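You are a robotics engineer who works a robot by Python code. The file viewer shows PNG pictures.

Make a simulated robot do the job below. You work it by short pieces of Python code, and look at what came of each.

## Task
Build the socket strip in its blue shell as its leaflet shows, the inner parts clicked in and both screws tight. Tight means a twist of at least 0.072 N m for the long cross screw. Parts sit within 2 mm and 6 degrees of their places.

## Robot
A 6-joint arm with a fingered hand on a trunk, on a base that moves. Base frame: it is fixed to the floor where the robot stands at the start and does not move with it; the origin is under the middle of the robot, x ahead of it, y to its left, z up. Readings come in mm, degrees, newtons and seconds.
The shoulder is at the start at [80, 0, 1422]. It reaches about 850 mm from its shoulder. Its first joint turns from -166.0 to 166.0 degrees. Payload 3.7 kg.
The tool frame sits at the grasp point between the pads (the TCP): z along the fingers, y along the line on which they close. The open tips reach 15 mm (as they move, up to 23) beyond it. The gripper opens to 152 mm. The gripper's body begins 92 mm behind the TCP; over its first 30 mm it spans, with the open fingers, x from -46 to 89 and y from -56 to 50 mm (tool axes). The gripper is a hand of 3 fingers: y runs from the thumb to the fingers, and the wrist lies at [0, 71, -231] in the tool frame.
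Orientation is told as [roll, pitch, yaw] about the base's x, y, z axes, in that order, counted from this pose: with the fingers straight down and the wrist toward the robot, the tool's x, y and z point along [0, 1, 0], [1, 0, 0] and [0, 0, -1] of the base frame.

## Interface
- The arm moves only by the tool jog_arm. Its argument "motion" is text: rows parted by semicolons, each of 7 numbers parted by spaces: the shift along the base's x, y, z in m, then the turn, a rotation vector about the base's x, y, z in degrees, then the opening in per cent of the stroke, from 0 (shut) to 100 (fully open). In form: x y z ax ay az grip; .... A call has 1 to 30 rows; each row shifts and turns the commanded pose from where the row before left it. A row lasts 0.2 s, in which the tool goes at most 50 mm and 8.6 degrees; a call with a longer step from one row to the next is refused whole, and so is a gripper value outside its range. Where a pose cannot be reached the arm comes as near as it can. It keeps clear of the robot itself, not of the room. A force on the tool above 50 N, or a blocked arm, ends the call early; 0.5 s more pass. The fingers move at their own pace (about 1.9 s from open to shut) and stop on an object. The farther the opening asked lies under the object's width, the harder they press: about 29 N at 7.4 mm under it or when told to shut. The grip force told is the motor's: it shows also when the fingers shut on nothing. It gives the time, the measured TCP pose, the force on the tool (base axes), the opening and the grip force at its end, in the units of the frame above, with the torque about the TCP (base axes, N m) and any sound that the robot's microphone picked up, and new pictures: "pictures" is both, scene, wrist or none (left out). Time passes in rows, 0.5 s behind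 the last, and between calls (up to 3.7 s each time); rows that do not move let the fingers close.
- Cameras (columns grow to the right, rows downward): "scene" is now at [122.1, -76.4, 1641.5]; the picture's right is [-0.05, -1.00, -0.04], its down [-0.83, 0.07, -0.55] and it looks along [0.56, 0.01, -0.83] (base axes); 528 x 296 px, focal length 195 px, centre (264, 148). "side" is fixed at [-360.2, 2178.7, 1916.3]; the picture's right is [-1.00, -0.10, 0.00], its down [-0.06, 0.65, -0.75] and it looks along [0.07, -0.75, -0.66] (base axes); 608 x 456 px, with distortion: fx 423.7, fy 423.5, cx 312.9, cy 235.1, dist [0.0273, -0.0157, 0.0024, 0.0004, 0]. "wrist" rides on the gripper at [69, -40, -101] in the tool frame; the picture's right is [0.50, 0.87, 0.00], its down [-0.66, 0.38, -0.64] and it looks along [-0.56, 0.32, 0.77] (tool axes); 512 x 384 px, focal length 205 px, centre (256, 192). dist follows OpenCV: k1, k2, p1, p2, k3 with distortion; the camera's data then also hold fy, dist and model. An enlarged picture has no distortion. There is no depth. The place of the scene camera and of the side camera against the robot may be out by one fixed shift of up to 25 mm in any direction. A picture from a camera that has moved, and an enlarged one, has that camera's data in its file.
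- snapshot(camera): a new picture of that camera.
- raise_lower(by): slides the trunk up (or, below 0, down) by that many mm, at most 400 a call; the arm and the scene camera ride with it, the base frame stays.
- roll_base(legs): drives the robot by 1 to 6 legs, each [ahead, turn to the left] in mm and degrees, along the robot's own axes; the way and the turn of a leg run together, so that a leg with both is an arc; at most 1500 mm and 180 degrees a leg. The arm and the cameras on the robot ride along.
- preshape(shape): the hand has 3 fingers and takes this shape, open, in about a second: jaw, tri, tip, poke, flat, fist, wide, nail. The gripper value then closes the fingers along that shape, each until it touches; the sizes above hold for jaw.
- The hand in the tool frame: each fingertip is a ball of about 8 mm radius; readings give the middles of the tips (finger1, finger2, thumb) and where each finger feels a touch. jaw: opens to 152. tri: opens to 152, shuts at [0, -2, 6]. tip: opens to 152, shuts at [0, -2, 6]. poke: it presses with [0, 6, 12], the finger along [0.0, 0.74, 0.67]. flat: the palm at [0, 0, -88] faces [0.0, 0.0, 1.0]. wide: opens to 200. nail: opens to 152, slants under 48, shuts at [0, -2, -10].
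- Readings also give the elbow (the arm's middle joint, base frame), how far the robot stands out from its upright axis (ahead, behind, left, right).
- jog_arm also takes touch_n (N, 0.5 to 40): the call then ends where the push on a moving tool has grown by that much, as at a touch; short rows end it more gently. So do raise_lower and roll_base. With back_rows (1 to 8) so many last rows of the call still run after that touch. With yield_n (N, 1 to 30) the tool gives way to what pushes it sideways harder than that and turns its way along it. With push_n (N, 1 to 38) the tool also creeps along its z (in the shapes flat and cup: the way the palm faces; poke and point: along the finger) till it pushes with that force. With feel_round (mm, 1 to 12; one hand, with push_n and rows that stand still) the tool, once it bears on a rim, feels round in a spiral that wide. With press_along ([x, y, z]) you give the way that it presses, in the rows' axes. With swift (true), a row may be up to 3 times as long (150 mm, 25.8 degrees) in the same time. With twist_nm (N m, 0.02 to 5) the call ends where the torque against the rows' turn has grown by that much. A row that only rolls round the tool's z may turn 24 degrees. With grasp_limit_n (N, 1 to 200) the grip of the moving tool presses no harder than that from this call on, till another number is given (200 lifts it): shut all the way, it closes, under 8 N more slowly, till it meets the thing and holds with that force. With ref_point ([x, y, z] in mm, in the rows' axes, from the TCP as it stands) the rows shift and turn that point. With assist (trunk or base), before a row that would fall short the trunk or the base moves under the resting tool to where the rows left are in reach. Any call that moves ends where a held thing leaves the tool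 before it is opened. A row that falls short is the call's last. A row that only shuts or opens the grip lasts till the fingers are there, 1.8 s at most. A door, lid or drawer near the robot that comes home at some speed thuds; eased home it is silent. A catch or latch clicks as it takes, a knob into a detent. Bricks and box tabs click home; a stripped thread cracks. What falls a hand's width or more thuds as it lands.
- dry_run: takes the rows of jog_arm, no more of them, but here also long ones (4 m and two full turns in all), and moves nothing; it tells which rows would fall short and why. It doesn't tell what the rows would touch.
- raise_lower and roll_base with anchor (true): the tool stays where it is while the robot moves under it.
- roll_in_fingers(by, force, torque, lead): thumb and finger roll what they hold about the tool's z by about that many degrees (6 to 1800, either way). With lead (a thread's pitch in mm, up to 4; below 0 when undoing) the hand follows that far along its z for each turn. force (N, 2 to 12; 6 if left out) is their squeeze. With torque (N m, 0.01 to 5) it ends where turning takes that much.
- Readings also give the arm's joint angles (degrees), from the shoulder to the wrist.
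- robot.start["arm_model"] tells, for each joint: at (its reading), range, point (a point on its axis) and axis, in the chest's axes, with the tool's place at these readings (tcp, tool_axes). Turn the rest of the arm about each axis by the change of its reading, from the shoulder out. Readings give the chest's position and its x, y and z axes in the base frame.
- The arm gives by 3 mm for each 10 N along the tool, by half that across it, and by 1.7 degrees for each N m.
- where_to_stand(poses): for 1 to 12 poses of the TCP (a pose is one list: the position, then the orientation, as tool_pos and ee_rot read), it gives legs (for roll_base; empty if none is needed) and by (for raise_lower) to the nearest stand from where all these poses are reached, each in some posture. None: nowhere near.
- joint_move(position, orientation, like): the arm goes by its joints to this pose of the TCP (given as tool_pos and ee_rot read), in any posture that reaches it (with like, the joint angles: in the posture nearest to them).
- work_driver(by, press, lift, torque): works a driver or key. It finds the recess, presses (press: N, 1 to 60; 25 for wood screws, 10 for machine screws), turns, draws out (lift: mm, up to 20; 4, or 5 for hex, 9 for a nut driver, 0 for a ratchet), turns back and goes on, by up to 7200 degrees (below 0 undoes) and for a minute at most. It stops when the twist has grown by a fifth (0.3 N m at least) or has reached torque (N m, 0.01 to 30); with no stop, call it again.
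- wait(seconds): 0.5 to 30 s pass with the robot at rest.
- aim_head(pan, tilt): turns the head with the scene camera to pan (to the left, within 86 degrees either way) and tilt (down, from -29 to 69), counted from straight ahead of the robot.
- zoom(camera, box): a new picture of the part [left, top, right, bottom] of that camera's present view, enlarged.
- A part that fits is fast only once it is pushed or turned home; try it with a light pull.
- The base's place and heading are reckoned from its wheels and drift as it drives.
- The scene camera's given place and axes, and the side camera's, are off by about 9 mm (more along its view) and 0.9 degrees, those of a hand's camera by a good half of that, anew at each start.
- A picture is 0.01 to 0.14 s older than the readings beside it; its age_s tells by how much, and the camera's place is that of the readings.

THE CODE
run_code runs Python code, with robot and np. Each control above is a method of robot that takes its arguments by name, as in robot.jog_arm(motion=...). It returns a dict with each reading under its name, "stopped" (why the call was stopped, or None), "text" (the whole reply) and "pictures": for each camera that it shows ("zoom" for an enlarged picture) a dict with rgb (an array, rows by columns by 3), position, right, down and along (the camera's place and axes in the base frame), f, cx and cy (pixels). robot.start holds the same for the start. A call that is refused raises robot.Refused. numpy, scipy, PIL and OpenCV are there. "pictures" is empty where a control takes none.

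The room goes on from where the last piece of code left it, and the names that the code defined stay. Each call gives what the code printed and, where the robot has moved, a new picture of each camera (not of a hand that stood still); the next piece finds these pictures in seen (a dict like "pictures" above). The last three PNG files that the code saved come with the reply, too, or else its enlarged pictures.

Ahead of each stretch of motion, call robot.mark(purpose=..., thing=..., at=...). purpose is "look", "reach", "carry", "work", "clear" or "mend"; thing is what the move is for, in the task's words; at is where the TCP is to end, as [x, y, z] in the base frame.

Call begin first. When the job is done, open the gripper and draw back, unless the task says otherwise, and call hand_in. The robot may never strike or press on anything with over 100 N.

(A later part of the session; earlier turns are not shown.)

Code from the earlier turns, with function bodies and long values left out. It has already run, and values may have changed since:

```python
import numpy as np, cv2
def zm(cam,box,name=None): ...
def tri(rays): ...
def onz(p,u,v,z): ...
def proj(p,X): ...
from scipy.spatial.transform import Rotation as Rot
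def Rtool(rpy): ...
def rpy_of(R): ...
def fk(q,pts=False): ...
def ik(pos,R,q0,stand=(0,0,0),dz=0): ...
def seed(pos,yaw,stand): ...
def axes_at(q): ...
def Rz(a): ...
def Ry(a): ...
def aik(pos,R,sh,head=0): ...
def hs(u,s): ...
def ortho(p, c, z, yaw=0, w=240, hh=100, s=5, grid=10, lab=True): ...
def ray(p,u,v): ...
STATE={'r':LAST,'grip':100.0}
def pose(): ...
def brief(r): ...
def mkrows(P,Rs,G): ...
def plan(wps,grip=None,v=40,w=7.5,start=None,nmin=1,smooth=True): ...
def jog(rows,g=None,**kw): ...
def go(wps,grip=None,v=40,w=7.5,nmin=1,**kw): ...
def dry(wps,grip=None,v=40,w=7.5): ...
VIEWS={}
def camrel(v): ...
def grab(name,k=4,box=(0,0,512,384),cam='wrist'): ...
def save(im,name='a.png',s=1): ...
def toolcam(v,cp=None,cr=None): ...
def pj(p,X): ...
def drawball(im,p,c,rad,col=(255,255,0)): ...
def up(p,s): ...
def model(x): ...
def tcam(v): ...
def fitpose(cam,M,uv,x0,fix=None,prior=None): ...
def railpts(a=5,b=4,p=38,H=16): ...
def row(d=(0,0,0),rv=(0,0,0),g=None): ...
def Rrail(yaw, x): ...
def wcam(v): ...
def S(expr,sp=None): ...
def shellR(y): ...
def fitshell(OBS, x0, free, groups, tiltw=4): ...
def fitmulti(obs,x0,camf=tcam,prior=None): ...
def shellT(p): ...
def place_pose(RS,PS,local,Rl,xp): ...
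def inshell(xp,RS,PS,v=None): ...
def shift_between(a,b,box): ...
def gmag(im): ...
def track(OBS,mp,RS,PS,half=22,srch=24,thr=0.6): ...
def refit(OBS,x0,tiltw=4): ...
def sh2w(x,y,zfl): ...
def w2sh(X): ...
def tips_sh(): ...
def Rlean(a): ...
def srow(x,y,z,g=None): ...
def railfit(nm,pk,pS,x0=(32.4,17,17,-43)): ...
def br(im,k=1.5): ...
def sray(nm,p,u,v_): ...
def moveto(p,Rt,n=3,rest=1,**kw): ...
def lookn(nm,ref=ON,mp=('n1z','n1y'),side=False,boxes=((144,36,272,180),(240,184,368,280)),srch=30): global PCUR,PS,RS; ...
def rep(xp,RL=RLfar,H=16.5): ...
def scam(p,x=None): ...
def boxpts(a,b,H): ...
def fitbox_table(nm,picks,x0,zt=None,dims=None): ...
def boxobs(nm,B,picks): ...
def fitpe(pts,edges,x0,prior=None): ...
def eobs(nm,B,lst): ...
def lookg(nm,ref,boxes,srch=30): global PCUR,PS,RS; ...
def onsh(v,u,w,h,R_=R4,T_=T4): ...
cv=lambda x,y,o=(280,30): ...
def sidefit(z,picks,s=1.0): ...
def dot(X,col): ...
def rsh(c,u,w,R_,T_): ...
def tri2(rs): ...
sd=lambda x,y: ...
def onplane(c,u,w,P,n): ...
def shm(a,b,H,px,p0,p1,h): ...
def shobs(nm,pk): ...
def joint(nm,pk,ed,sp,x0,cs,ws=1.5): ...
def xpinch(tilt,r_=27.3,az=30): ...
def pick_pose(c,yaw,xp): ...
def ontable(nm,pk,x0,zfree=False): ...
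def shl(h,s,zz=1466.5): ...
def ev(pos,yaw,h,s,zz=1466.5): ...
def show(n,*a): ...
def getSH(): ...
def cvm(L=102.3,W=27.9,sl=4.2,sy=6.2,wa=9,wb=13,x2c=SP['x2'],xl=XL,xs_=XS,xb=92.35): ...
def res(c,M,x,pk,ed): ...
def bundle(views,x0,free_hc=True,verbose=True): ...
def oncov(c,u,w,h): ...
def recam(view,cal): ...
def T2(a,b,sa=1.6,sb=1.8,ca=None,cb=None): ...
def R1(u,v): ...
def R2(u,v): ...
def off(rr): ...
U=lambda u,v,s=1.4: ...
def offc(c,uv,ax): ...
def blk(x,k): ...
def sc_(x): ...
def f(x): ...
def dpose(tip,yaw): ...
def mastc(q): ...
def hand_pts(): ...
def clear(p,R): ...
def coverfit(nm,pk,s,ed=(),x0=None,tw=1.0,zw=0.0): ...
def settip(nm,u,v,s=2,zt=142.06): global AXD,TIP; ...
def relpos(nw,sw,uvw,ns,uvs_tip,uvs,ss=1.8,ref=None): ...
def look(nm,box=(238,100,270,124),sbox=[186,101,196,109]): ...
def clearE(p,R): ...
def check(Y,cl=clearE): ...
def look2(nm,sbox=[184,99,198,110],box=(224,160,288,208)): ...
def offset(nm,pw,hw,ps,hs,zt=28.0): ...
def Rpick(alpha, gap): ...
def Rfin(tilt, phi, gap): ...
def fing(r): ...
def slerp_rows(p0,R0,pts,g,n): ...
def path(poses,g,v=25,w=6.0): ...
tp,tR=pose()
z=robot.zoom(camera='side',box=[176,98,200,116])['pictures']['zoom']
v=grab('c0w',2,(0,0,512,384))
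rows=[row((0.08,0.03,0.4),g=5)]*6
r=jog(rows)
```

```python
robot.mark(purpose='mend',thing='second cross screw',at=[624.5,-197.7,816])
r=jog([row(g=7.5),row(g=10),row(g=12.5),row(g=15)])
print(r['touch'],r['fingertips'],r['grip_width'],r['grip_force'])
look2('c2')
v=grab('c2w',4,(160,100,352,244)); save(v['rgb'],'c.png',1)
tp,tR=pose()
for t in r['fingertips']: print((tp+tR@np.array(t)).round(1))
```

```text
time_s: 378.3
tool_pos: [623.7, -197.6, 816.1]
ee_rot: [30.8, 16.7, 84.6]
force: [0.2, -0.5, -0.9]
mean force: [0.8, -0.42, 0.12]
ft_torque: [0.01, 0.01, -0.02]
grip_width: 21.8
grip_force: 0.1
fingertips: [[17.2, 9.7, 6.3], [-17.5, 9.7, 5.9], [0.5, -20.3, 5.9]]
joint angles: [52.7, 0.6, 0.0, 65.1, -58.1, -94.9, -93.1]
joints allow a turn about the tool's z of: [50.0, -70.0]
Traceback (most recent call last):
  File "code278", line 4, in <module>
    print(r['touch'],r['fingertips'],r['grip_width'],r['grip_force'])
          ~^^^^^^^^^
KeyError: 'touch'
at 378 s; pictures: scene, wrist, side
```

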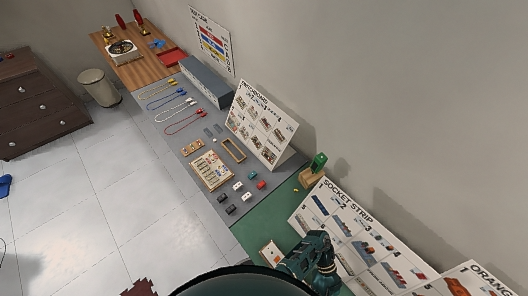

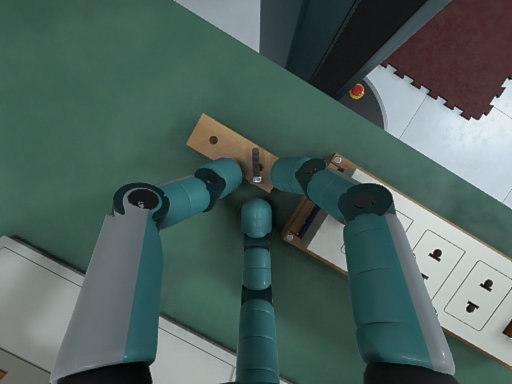

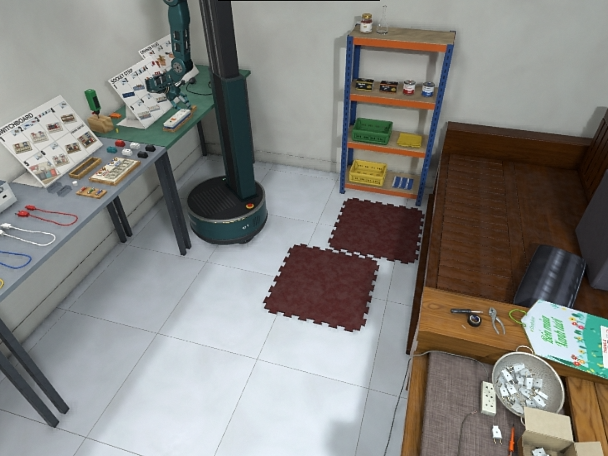

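```python
look2('c2',box=(224,144,288,192))
v=grab('c2w',4,(176,104,304,200)); save(v['rgb'],'c.png',2)
tp,tR=pose()
for t in r['fingertips']: print((tp+tR@np.array(t)).round(1))
```

```text
[ 606.7 -185.7  816.6]
[ 636.2 -193.5  799.9]
[ 618.3 -218.   817.3]
at 378 s; pictures: a.png, b.png, c.png
```

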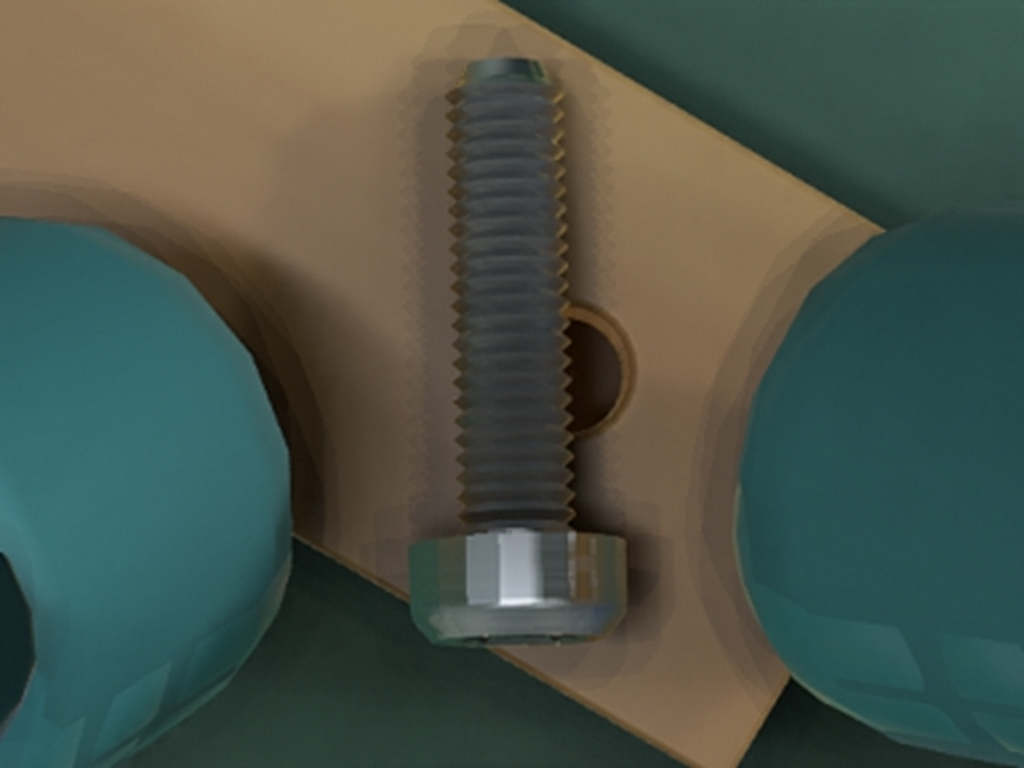

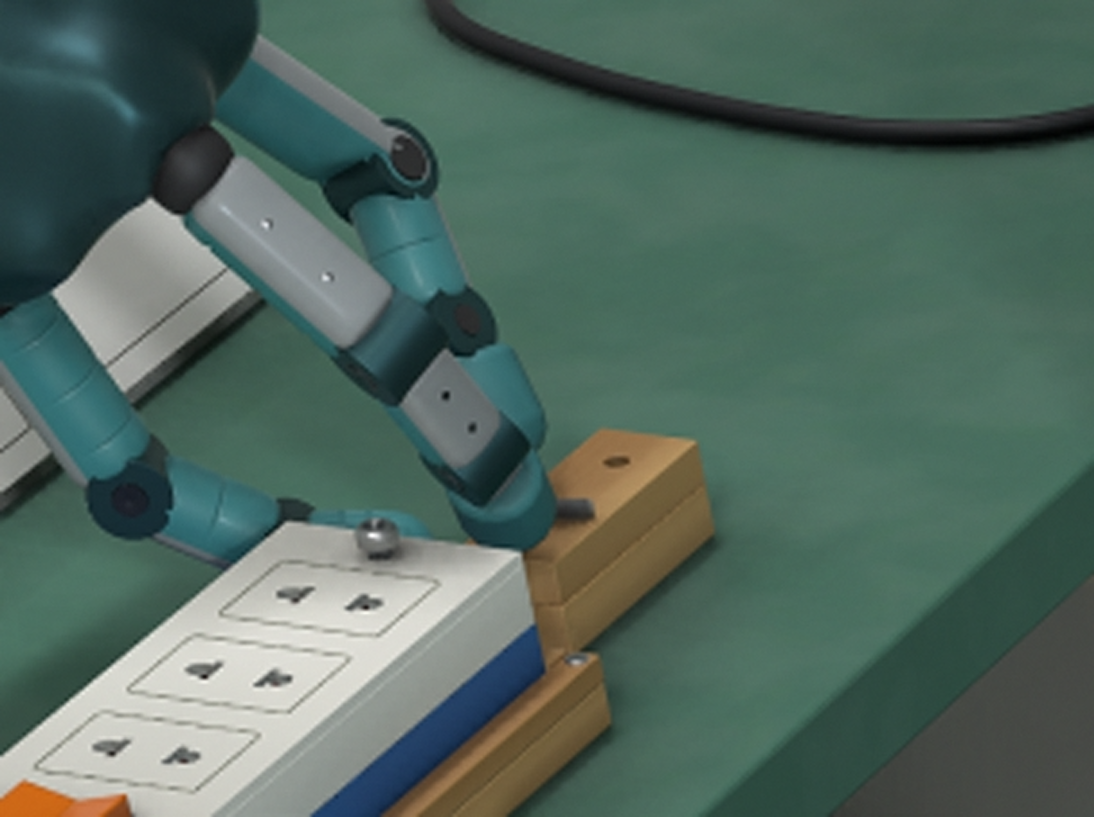

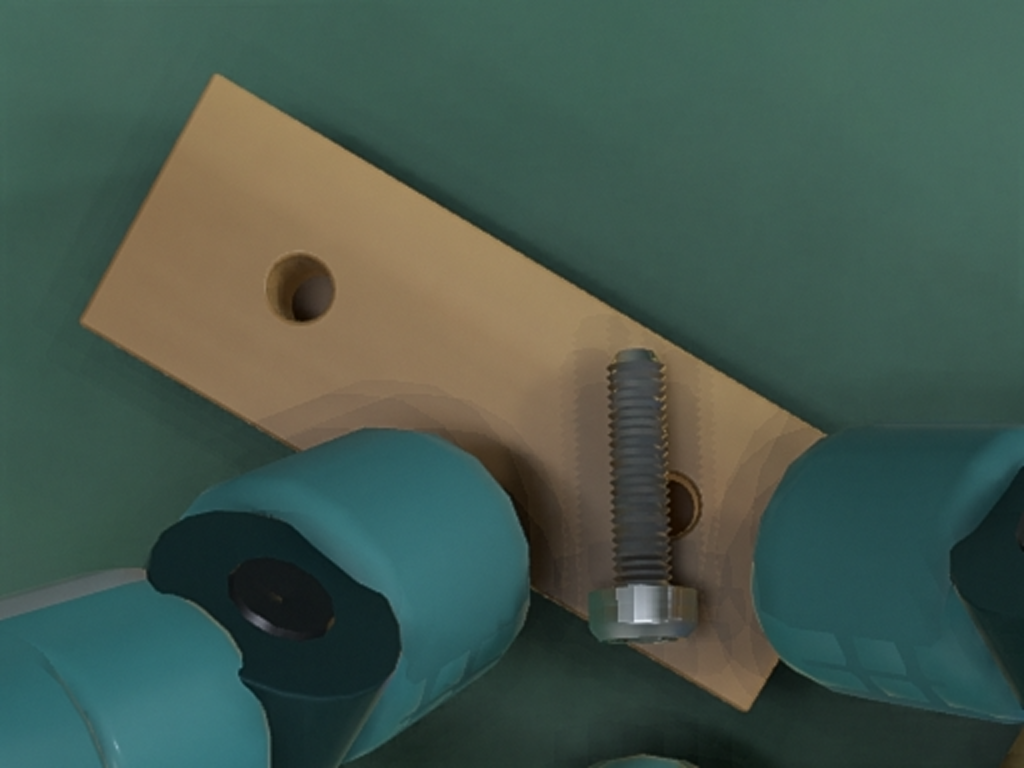

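```python
c=wcam(VIEWS['c2'])
Hc=onz(c,*U(518,566,2),805.4);Pt=onz(c,*U(506,58,2),803.2)
axv=(Hc-Pt);print(Hc.round(2),Pt.round(2),np.linalg.norm(axv),np.degrees(np.arctan2(axv[1],axv[0])))
e1=onz(c,*U(297,537,2),801);e2=onz(c,*U(705,766,2),801);print(e1,e2)
ed=(e2-e1)/np.linalg.norm(e2-e1);en=np.array([ed[1],-ed[0],0]);en*=np.sign(en[0])
tp,tR=pose()
ug=np.array([np.cos(np.radians(330)),np.sin(np.radians(330)),0])
rr=13.8
mid=ug*rr/2+[0,0,5.4]
T=Hc+[0,0,4.3]-tR@mid
print('T',T.round(2),'delta',(T-tp).round(2))
for rr in (20,16,13.8,12):
    f2=T+tR@(-ug*rr+[0,0,5.5]);k2=T+tR@(-ug*(rr+21.5)+[0,0,-7])
    print(rr,f2.round(1),'from edge',((f2-e1)@en).round(1),k2.round(1),[ (T+tR@(np.array([np.cos(np.radians(a)),np.sin(np.radians(a)),0])*rr+[0,0,5.5])).round(1) for a in (30,270)])
# check on the earlier contact
tp0=VIEWS['c0']['tp'];tR0=VIEWS['c0']['tR']
for t in [[-8.0, 4.8, 5.2],[-4.2,7.2,13.9],[6.3,2.2,7.7],[2.0,-3.7,8.5],[10,5.5,4],[.1,-9.6,4.4]]:
    X=tp0+tR0@t;print(X.round(1),((X-e1)@en).round(1))
```

```text
[ 615.41 -200.34  805.4 ] [ 595.62 -208.11  803.2 ] 21.374748747020018 21.41522981149721
[ 617.66 -209.72  801.  ] [ 620.94 -189.66  801.  ]
T [ 623.63 -197.34  810.22] delta [-0.07  0.26 -5.88]
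20 [ 636.2 -192.8  794.3] from edge 15.5 [ 659.5 -184.3  792.4] [array([ 607. , -185. ,  811.3]), array([ 618.9, -217.5,  811.4])]
16 [ 633.1 -194.   796.6] from edge 12.7 [ 656.4 -185.5  794.7] [array([ 609.8, -187.7,  810.2]), array([ 619.3, -213.7,  810.3])]
13.8 [ 631.4 -194.6  797.9] from edge 11.1 [ 654.7 -186.1  795.9] [array([ 611.3, -189.1,  809.6]), array([ 619.5, -211.6,  809.7])]
12 [ 630.  -195.1  798.9] from edge 9.8 [ 653.3 -186.6  796.9] [array([ 612.5, -190.3,  809.1]), array([ 619.6, -209.9,  809.1])]
[ 629.3 -196.2  803.6] 9.3
[ 621.7 -194.7  797.6] 1.5
[ 615.7 -195.9  809.3] -4.2
[ 618.3 -202.6  808.3] -0.5
[ 614.9 -191.1  813.3] -5.8
[ 621.6 -207.9  812.4] 3.6
at 378 s; pictures: none, as the robot has not moved
```

```python
robot.mark(purpose='mend',thing='second cross screw',at=T.round(1).tolist())
d=T-pose()[0]
rows=[row(d*0.15,g=11.5)]*4+[row(d*0.08,g=11.5)]*5
r=jog(rows,touch_n=2.5)
print(r['stopped'],r.get('touch'),r['fingertips'])
look2('c3',box=(224,152,288,200))
tp,tR=pose()
for t in r['fingertips']: print((tp+tR@np.array(t)).round(1))
```

```text
time_s: 380.3
tool_pos: [622.9, -197.8, 812.7]
ee_rot: [31.0, 16.7, 84.6]
force: [1.0, 1.1, 0.9]
ft_torque: [0.02, 0.04, -0.05]
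grip_width: 16.8
grip_force: 0.0
fingertips: [[16.2, 10.4, 6.7], [-14.7, 8.4, 5.8], [-0.5, -17.1, 5.3]]
touch: [[13.8, 13.0, 17.0], -, -]
joint angles: [52.9, 1.0, 0.0, 63.9, -58.1, -94.4, -92.5]
joints allow a turn about the tool's z of: [80.0, -70.0]
stopped in row 5: the force on the tool changed by as much as was asked; the commanded pose now lies on the row's line, as far along as the tool got
stopped in row 5: the force on the tool changed by as much as was asked; the commanded pose now lies on the row's line, as far along as the tool got [[13.8, 13.0, 17.0], None, None] [[16.2, 10.4, 6.7], [-14.7, 8.4, 5.8], [-0.5, -17.1, 5.3]]
[ 606.6 -185.5  812.2]
[ 632.9 -194.3  798.3]
[ 618.9 -215.3  813. ]
at 380 s; pictures: scene, wrist, side, a.png, b.png
```

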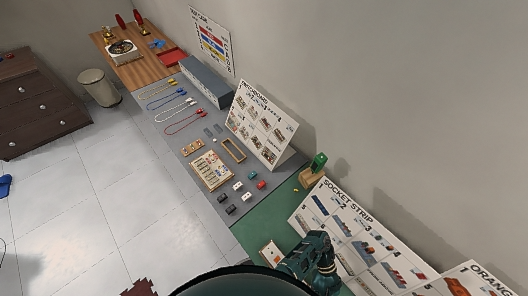

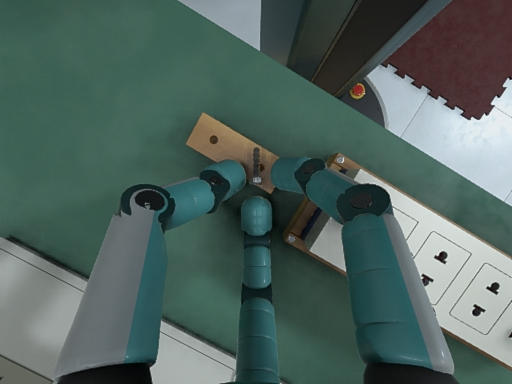

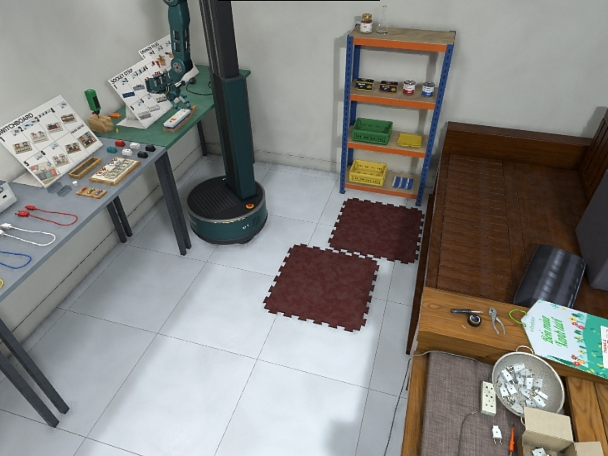

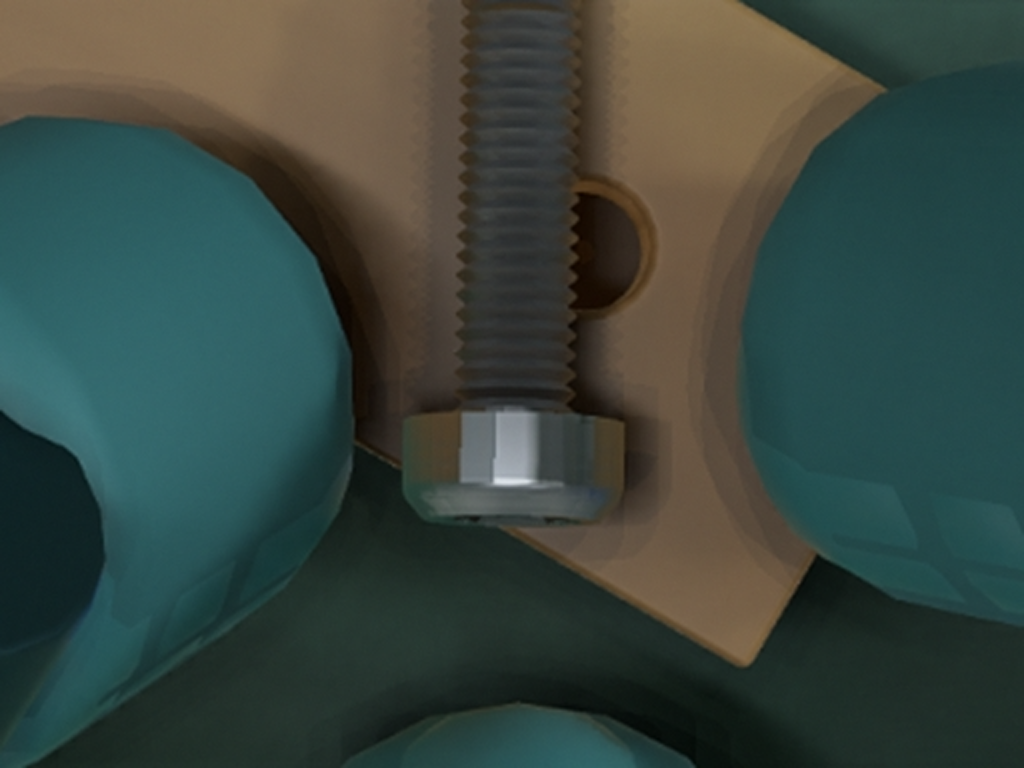

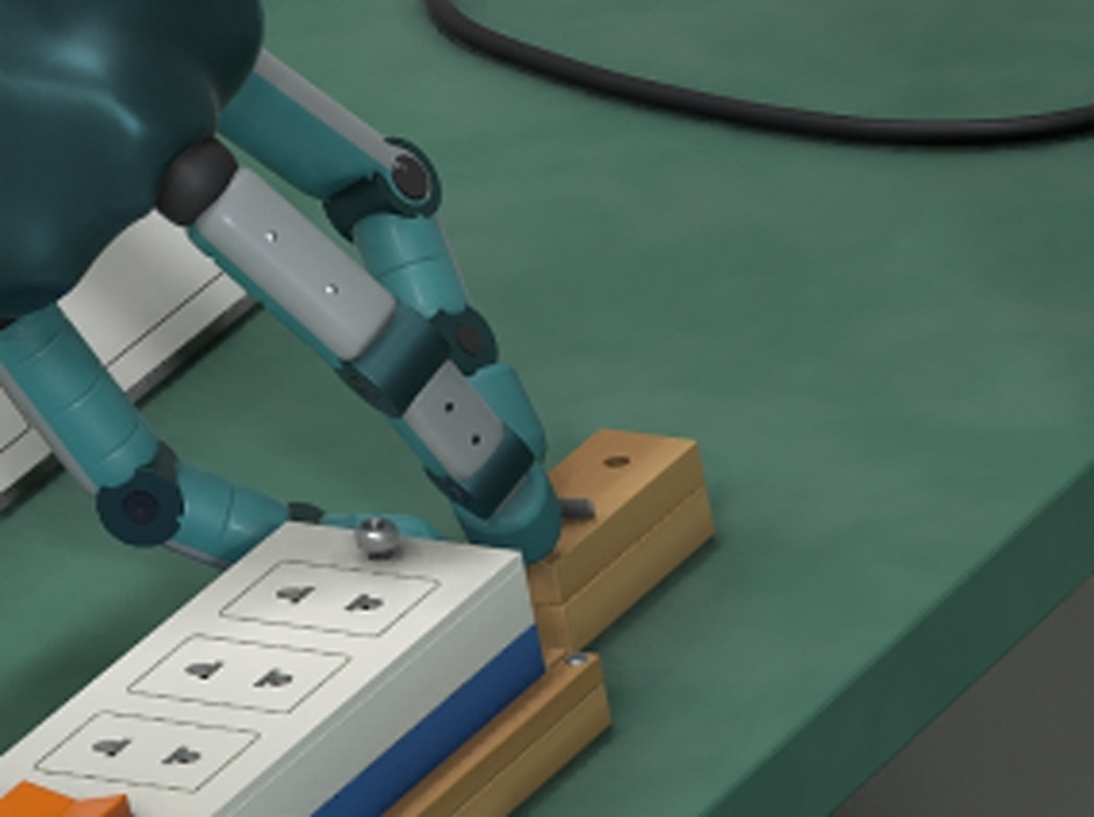

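```python
c=wcam(VIEWS['c3'])
Hc=onz(c,*U(514,450,2),805.6);print('head',Hc.round(2))
K=onz(c,*U(746,667,2),801);e1=onz(c,*U(357,441,2),801);e3=onz(c,*U(817,552,2),801)
ed=(K-e1)/np.linalg.norm(K-e1);en=np.array([ed[1],-ed[0],0]);print(K.round(2),ed.round(3),en.round(3),((e3-K)@ed).round(2),'head from far edge',((Hc-K)@en).round(2),'from end',((Hc-K)@ed).round(2))
sh=onz(c,*U(522,10,2),803.6);axs=(Hc-sh);axs/=np.linalg.norm(axs);print('axis',axs.round(3),np.degrees(np.arctan2(axs[1],axs[0])))
def sdf_block(X):
    a=(X-K)@en;b=(X-K)@ed;z=X[...,2]-801
    q=np.stack([np.maximum(a,-24-a),np.maximum(b,-66-b),z],-1)
    return np.linalg.norm(np.maximum(q,0),axis=-1)+np.minimum(q.max(-1),0)
def tipgeo(T,R,a,rr):
    u=np.array([np.cos(np.radians(a)),np.sin(np.radians(a)),0]);t=np.array([-u[1],u[0],0]);zc=np.interp(rr,[9,13,17,20],[4.4,5.2,5.8,6.1])
    cen=u*rr+[0,0,zc];nail=np.array([cen-1.3*u+s*t+[0,0,9.8] for s in np.linspace(-3.8,3.8,9)])
    return T+R@cen,T+nail@R.T
def clr(T,R,a,rr):
    cen,nl=tipgeo(T,R,a,rr);return min(sdf_block(cen)-8.6,sdf_block(nl).min())
tp,tR=pose();print('now',[round(clr(tp,tR,a,rr),2) for a,rr in ((30,19.2),(270,17.1),(150,17))])
for roll in (0,4,8,12,16):
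  for sx in (0,1,2):
    R=Rot.from_rotvec(axs*roll,degrees=True).as_matrix()@tR
    best=None
    for off in np.arange(10,0,-0.1):
        half=np.sqrt(12.9**2-off**2);rr=half*2/np.sqrt(3)
        c1,_=tipgeo(np.zeros(3),R,30,rr);c2,_=tipgeo(np.zeros(3),R,270,rr)
        ln=(c1-c2)/np.linalg.norm(c1-c2);up=np.cross(axs,ln);up*=np.sign(up[2])
        T=Hc+axs*sx+up*off-(c1+c2)/2
        cl=[clr(T,R,30,rr),clr(T,R,270,rr),clr(T,R,150,rr)]
        if min(cl[:2])<0: break
        best=(round(off,1),round(np.degrees(np.arcsin(off/12.9))),round(rr,1),T.round(1),np.round(cl,1),(T+R@(-ug*(rr+2+21.5)+[0,0,-7]))[2].round(1))
    print(roll,sx,best)
```

```text
head [ 614.98 -200.55  805.6 ]
[ 620.43 -188.07  801.  ] [0.18 0.98 0.  ] [ 0.98 -0.18  0.  ] 0.11 head from far edge -3.15 from end -13.25
axis [0.94 0.32 0.11] 18.944297810401782
now [np.float64(1.9), np.float64(1.86), np.float64(4.77)]
0 0 (np.float64(5.8), 27, np.float64(13.3), array([ 622.3, -197.9,  811.9]), array([0. , 0.4, 1.9]), np.float64(796.6))
0 1 (np.float64(5.7), 26, np.float64(13.4), array([ 623.3, -197.5,  811.9]), array([0.1, 0.8, 2.8]), np.float64(796.6))
0 2 (np.float64(5.6), 26, np.float64(13.4), array([ 624.3, -197.2,  811.9]), array([0.1, 1.2, 3.7]), np.float64(796.5))
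4 0 (np.float64(6.1), 28, np.float64(13.1), array([ 622.3, -198.3,  812.2]), array([1.2, 0.1, 1.4]), np.float64(797.1))
4 1 (np.float64(5.5), 25, np.float64(13.5), array([ 623.5, -197.8,  811.7]), array([0.7, 0.1, 2.7]), np.float64(796.4))
4 2 (np.float64(4.9), 22, np.float64(13.8), array([ 624.6, -197.4,  811.1]), array([0.3, 0. , 3.9]), np.float64(795.7))
8 0 (np.float64(7.3), 34, np.float64(12.3), array([ 622. , -199. ,  813.5]), array([3.1, 0. , 0.4]), np.float64(799.0))
8 1 (np.float64(6.2), 29, np.float64(13.1), array([ 623.4, -198.4,  812.4]), array([2.2, 0. , 2. ]), np.float64(797.5))
8 2 (np.float64(5.6), 26, np.float64(13.4), array([ 624.5, -197.9,  811.8]), array([1.8, 0. , 3.2]), np.float64(796.8))
12 0 (np.float64(8.0), 38, np.float64(11.7), array([ 621.8, -199.8,  814.1]), array([ 4.5,  0.1, -0.2]), np.float64(800.3))
12 1 (np.float64(7.4), 35, np.float64(12.2), array([ 623.1, -199.2,  813.6]), array([4.1, 0. , 1.1]), np.float64(799.5))
12 2 (np.float64(6.3), 29, np.float64(13.0), array([ 624.4, -198.5,  812.5]), array([3.3, 0.1, 2.5]), np.float64(798.0))
16 0 (np.float64(8.6), 42, np.float64(11.1), array([ 621.8, -200.6,  814.6]), array([ 5.7,  0.1, -1.1]), np.float64(801.5))
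16 1 (np.float64(8.0), 38, np.float64(11.7), array([ 623. , -200. ,  814.1]), array([5.4, 0. , 0.3]), np.float64(800.6))
16 2 (np.float64(7.4), 35, np.float64(12.2), array([ 624.2, -199.3,  813.6]), array([5. , 0. , 1.6]), np.float64(799.8))
at 380 s; pictures: none, as the robot has not moved
```

```python
tp,tR=pose()
R=Rot.from_rotvec(axs*2.5,degrees=True).as_matrix()@tR
off=6.2;rr=np.sqrt(12.9**2-off**2)*2/np.sqrt(3)
c1,_=tipgeo(np.zeros(3),R,30,rr);c2,_=tipgeo(np.zeros(3),R,270,rr)
ln=(c1-c2)/np.linalg.norm(c1-c2);up=np.cross(axs,ln);up*=np.sign(up[2])
T=Hc+axs*0.9+up*off-(c1+c2)/2;print(T.round(2))
robot.mark(purpose='mend',thing='second cross screw',at=T.round(1).tolist())
d=T-tp;d[2]=1.0
rows=[row(d/3,axs*2.5/3,g=11.5)]*3+[row(g=9.3)]*2
r=jog(rows)
print(r['stopped'],r.get('touch'),r['fingertips'])
look2('c4',box=(224,152,288,200))
tp,tR=pose()
for t in r['fingertips']: print((tp+tR@np.array(t)).round(1))
```

```text
[ 623.1  -197.88  812.41]
time_s: 381.7
tool_pos: [624.5, -198.6, 813.6]
ee_rot: [32.1, 14.7, 85.3]
force: [0.4, 0.0, -0.2]
mean force: [-0.33, 0.09, -0.3]
ft_torque: [-0.03, -0.03, -0.01]
grip_width: 14.8
grip_force: 0.0
fingertips: [[12.1, 7.5, 6.2], [-13.0, 8.4, 5.6], [-0.1, -15.5, 5.4]]
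joint angles: [53.9, 1.2, 0.0, 64.4, -57.3, -93.8, -95.6]
joints allow a turn about the tool's z of: [100.0, -60.0]
None None [[12.1, 7.5, 6.2], [-13.0, 8.4, 5.6], [-0.1, -15.5, 5.4]]
[ 611.6 -190.   812.8]
[ 632.9 -194.1  800.2]
[ 620.4 -214.5  813.1]
at 382 s; pictures: scene, wrist, side, a.png, b.png
```

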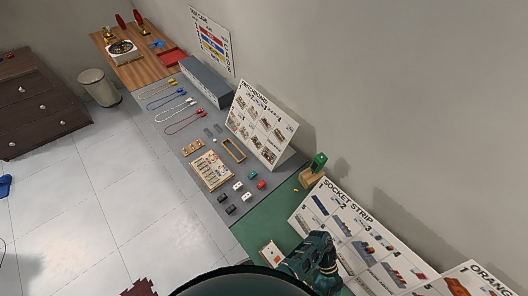

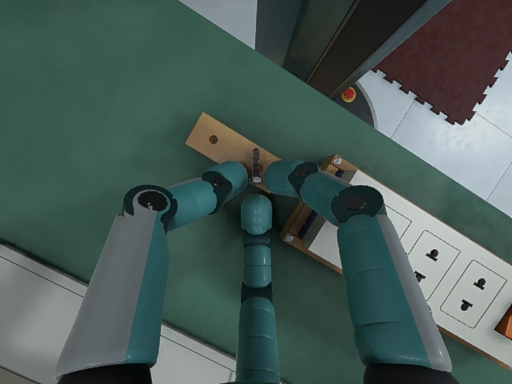

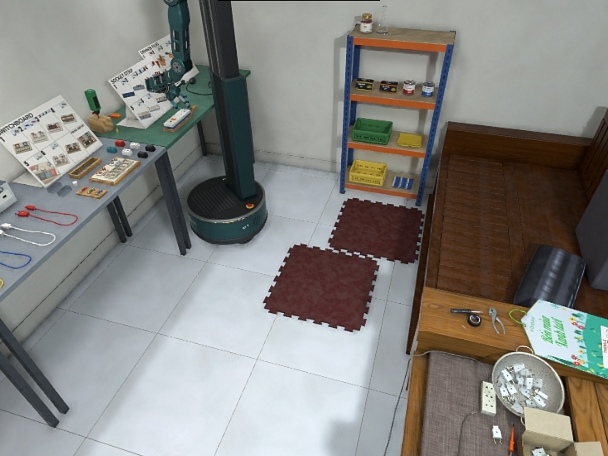

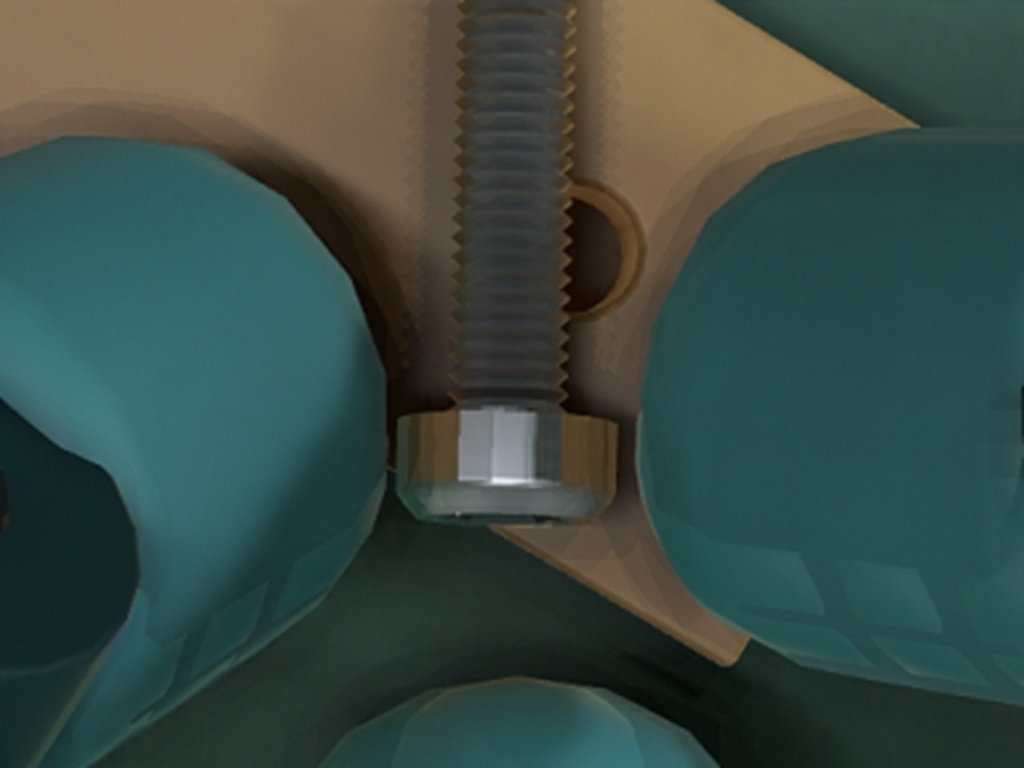

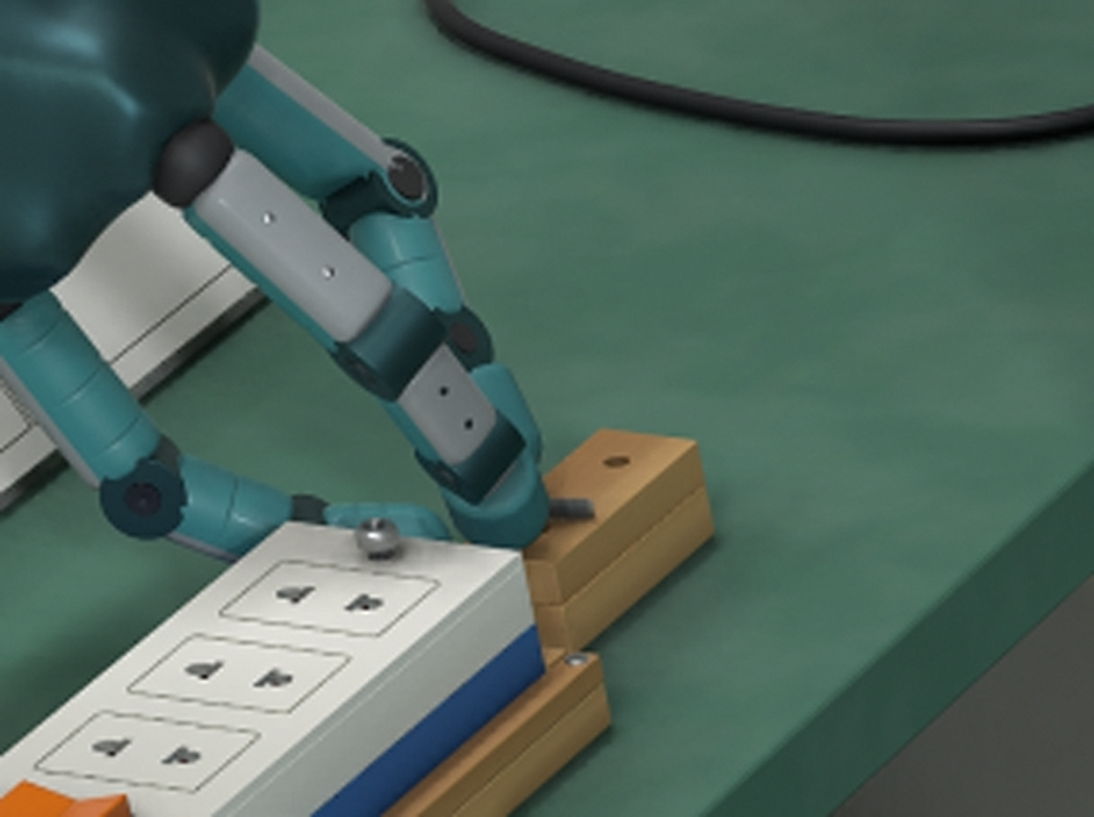

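```python
rows=[row((0,0.03,-0.4),g=9.3)]*11
r=jog(rows,touch_n=4)
print(r['stopped'],r.get('touch'),r['fingertips'])
look2('c5',box=(224,152,288,200))
tp,tR=pose()
for t in r['fingertips']: print((tp+tR@np.array(t)).round(1))
for t in (r.get('touch') or []): print(None if t is None else (tp+tR@np.array(t)).round(1))
```

```text
time_s: 384.2
tool_pos: [624.9, -197.8, 812.8]
ee_rot: [32.2, 14.7, 85.4]
force: [0.4, 0.2, 0.1]
ft_torque: [0.01, 0.02, 0.01]
grip_width: 14.3
grip_force: 0.0
fingertips: [[13.3, 7.4, 6.7], [-13.0, 8.4, 5.6], [0.1, -16.3, 5.7]]
touch: [[9.7, 11.1, 15.4], -, -]
joint angles: [53.9, 1.4, 0.0, 63.8, -57.3, -93.5, -95.2]
joints allow a turn about the tool's z of: [110.0, -60.0]
stopped in row 10: the force on the tool changed by as much as was asked; the commanded pose now lies on the row's line, as far along as the tool got
stopped in row 10: the force on the tool changed by as much as was asked; the commanded pose now lies on the row's line, as far along as the tool got [[9.7, 11.1, 15.4], None, None] [[13.3, 7.4, 6.7], [-13.0, 8.4, 5.6], [0.1, -16.3, 5.7]]
[ 610.7 -189.1  812.3]
[ 633.3 -193.3  799.4]
[ 620.4 -214.5  812.3]
[ 609.2 -187.8  802.4]
None
None
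at 384 s; pictures: scene, wrist, side, a.png, b.png
```

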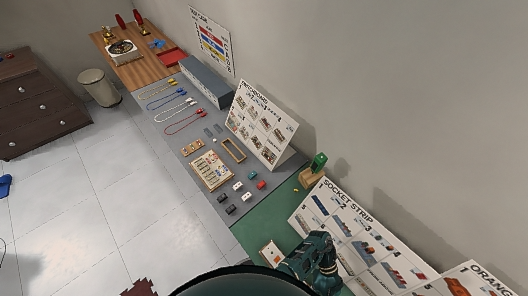

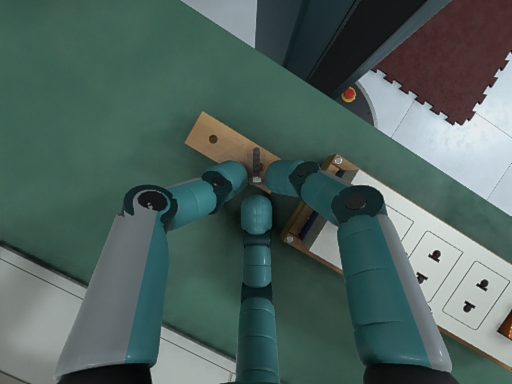

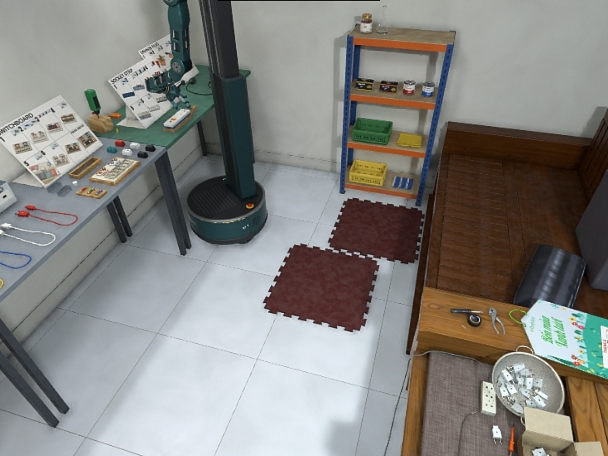

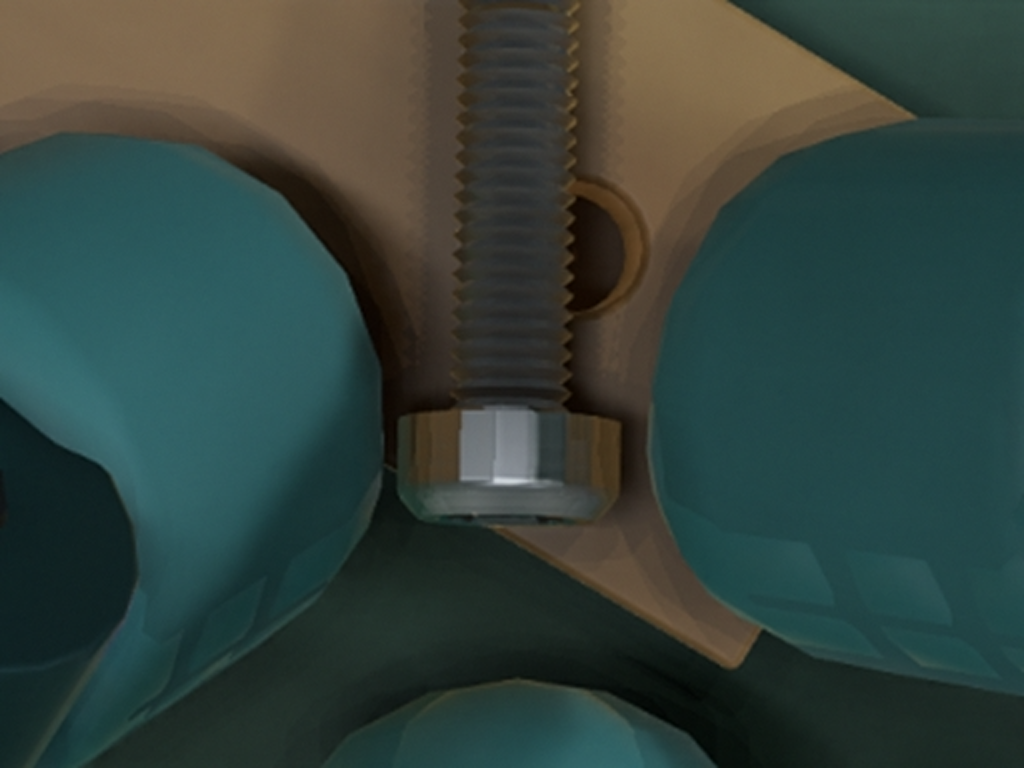

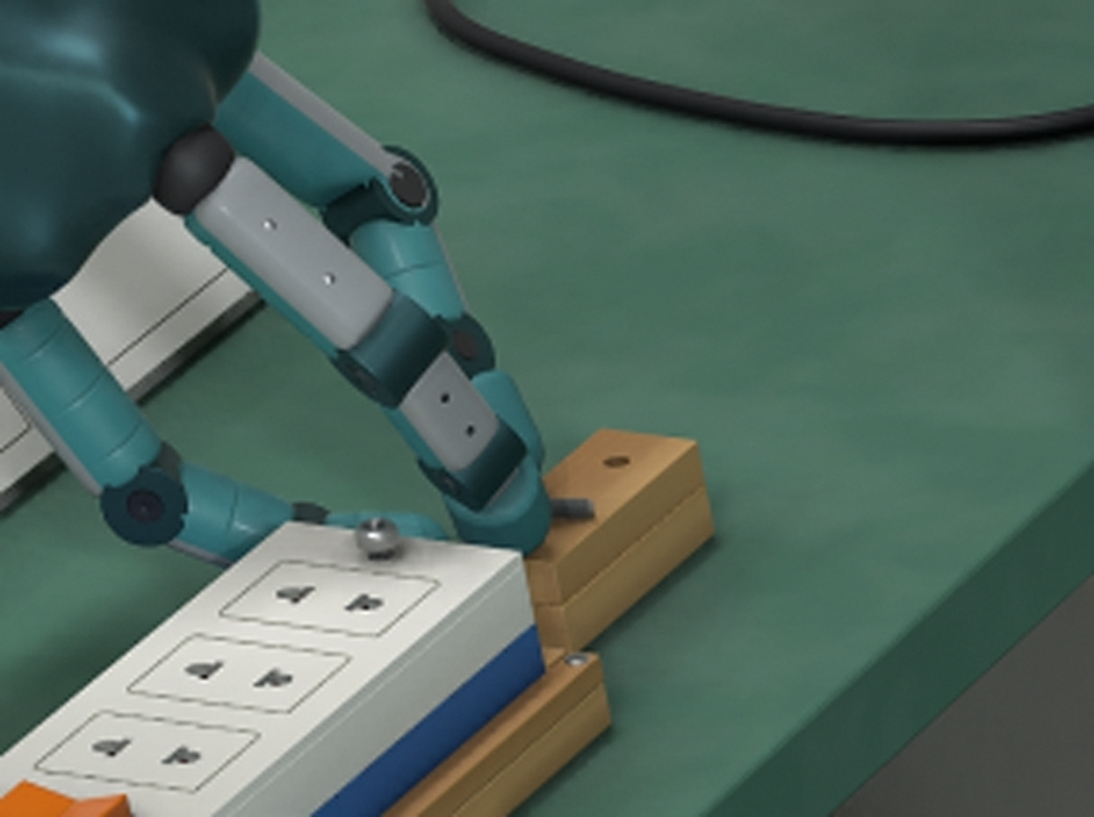

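```python
tp,tR=pose()
ref=np.array([609.2,-187.8,802.4])-tp
d=np.array([-0.5,-0.2,-1.0])
rows=[row(d/3,axs*3/3,g=9.3)]*3+[row(g=9.3)]
r=jog(rows,ref_point=ref.round(1).tolist())
print(r['stopped'],r.get('touch'),r['fingertips'])
look2('c6',box=(224,152,288,200))
tp,tR=pose()
for t in r['fingertips']: print((tp+tR@np.array(t)).round(1))
for t in (r.get('touch') or []): print(None if t is None else (tp+tR@np.array(t)).round(1))
```

```text
time_s: 385.1
tool_pos: [625.2, -199.0, 811.4]
ee_rot: [33.1, 11.7, 85.8]
force: [0.4, 0.4, 3.4]
ft_torque: [-0.06, 0.06, 0.02]
grip_width: 14.7
grip_force: 0.0
fingertips: [[14.1, 7.8, 6.5], [-13.0, 8.4, 5.6], [-0.4, -14.8, 5.9]]
touch: [[9.9, 10.7, 16.1], -, [-1.8, -16.0, 14.6]]
joint angles: [55.9, 1.8, 0.0, 64.2, -55.8, -92.2, -98.6]
joints allow a turn about the tool's z of: [60.0, -60.0]
None [[9.9, 10.7, 16.1], None, [-1.8, -16.0, 14.6]] [[14.1, 7.8, 6.5], [-13.0, 8.4, 5.6], [-0.4, -14.8, 5.9]]
[ 610.5 -189.8  812. ]
[ 633.4 -193.8  798.2]
[ 621.2 -214.3  809.3]
[ 608.8 -188.9  801.3]
None
[ 617.4 -216.8  801.7]
at 385 s; pictures: scene, wrist, side, a.png, b.png
```

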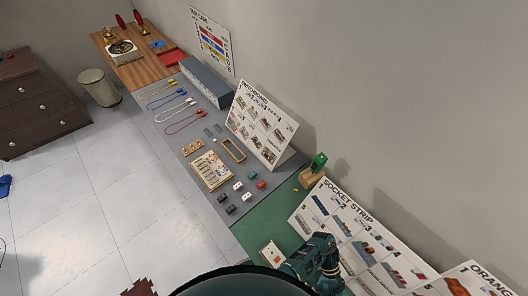

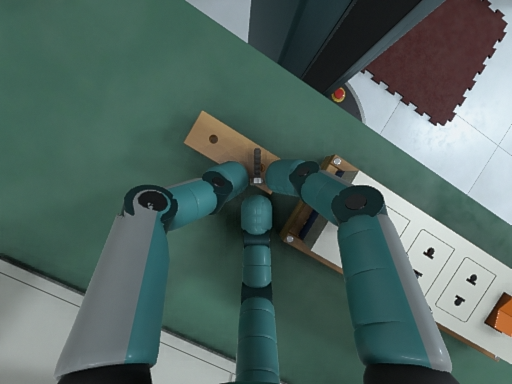

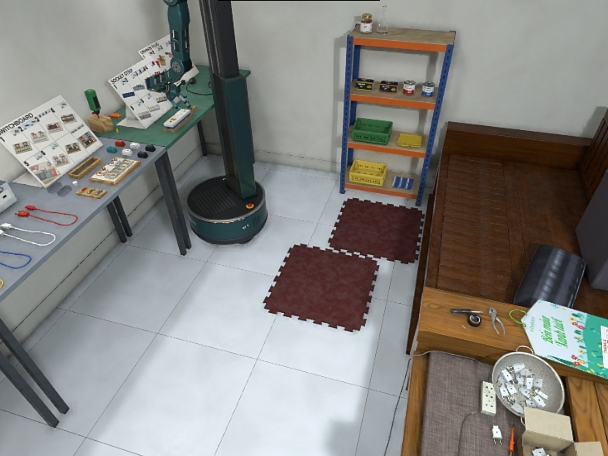

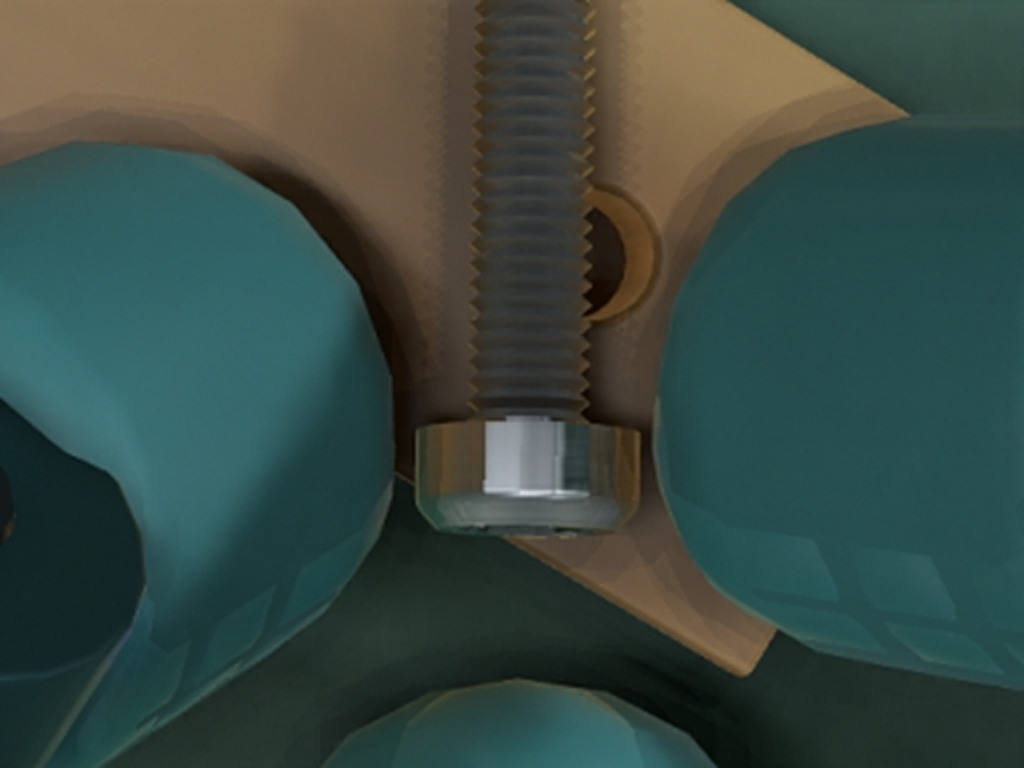

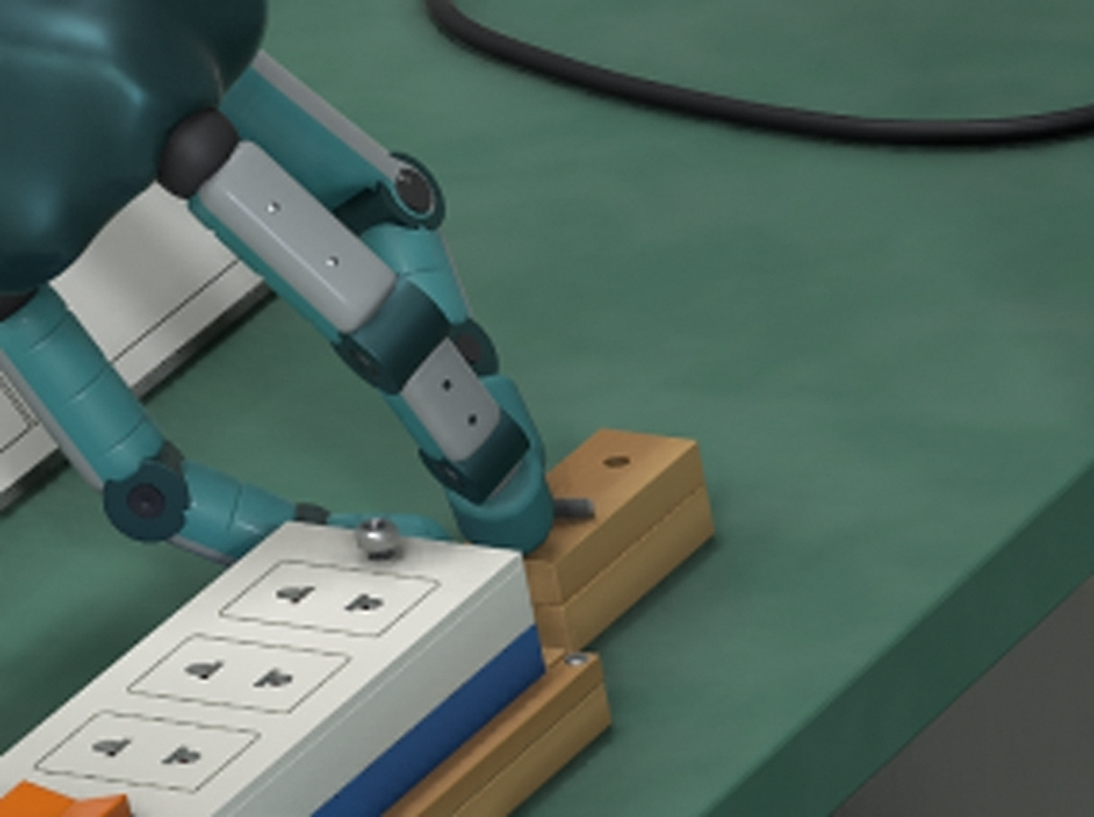

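```python
r=jog([row(g=5)]*3,grasp_limit_n=5)
print(r['stopped'],r.get('touch'),r['fingertips'])
look2('c7',box=(224,152,288,200))
tp,tR=pose()
for t in r['fingertips']: print((tp+tR@np.array(t)).round(1))
for t in (r.get('touch') or []): print(None if t is None else (tp+tR@np.array(t)).round(1))
```

```text
time_s: 386.1
tool_pos: [625.1, -199.2, 811.4]
ee_rot: [33.2, 11.7, 85.7]
force: [1.1, 0.2, 3.2]
mean force: [0.75, -0.06, 3.28]
ft_torque: [0.01, 0.01, 0.01]
grip_width: 13.6
grip_force: 4.5
fingertips: [[9.1, 5.9, 3.7], [-8.1, 4.2, 3.1], [0.9, -12.0, 4.9]]
touch: [[5.0, 4.5, 10.3], [-2.2, 7.0, 13.4], [2.1, -6.6, 7.5]]
joint angles: [56.0, 1.7, 0.0, 64.3, -55.8, -92.2, -98.6]
joints allow a turn about the tool's z of: [60.0, -60.0]
None [[5.0, 4.5, 10.3], [-2.2, 7.0, 13.4], [2.1, -6.6, 7.5]] [[9.1, 5.9, 3.7], [-8.1, 4.2, 3.1], [0.9, -12.0, 4.9]]
[ 615.9 -192.3  812.1]
[ 630.4 -196.9  803.7]
[ 620.7 -211.4  810.3]
[ 615.5 -195.3  804.7]
[ 619.9 -194.5  797.8]
[ 618.7 -206.2  807.7]
at 386 s; pictures: scene, wrist, side, a.png, b.png
```

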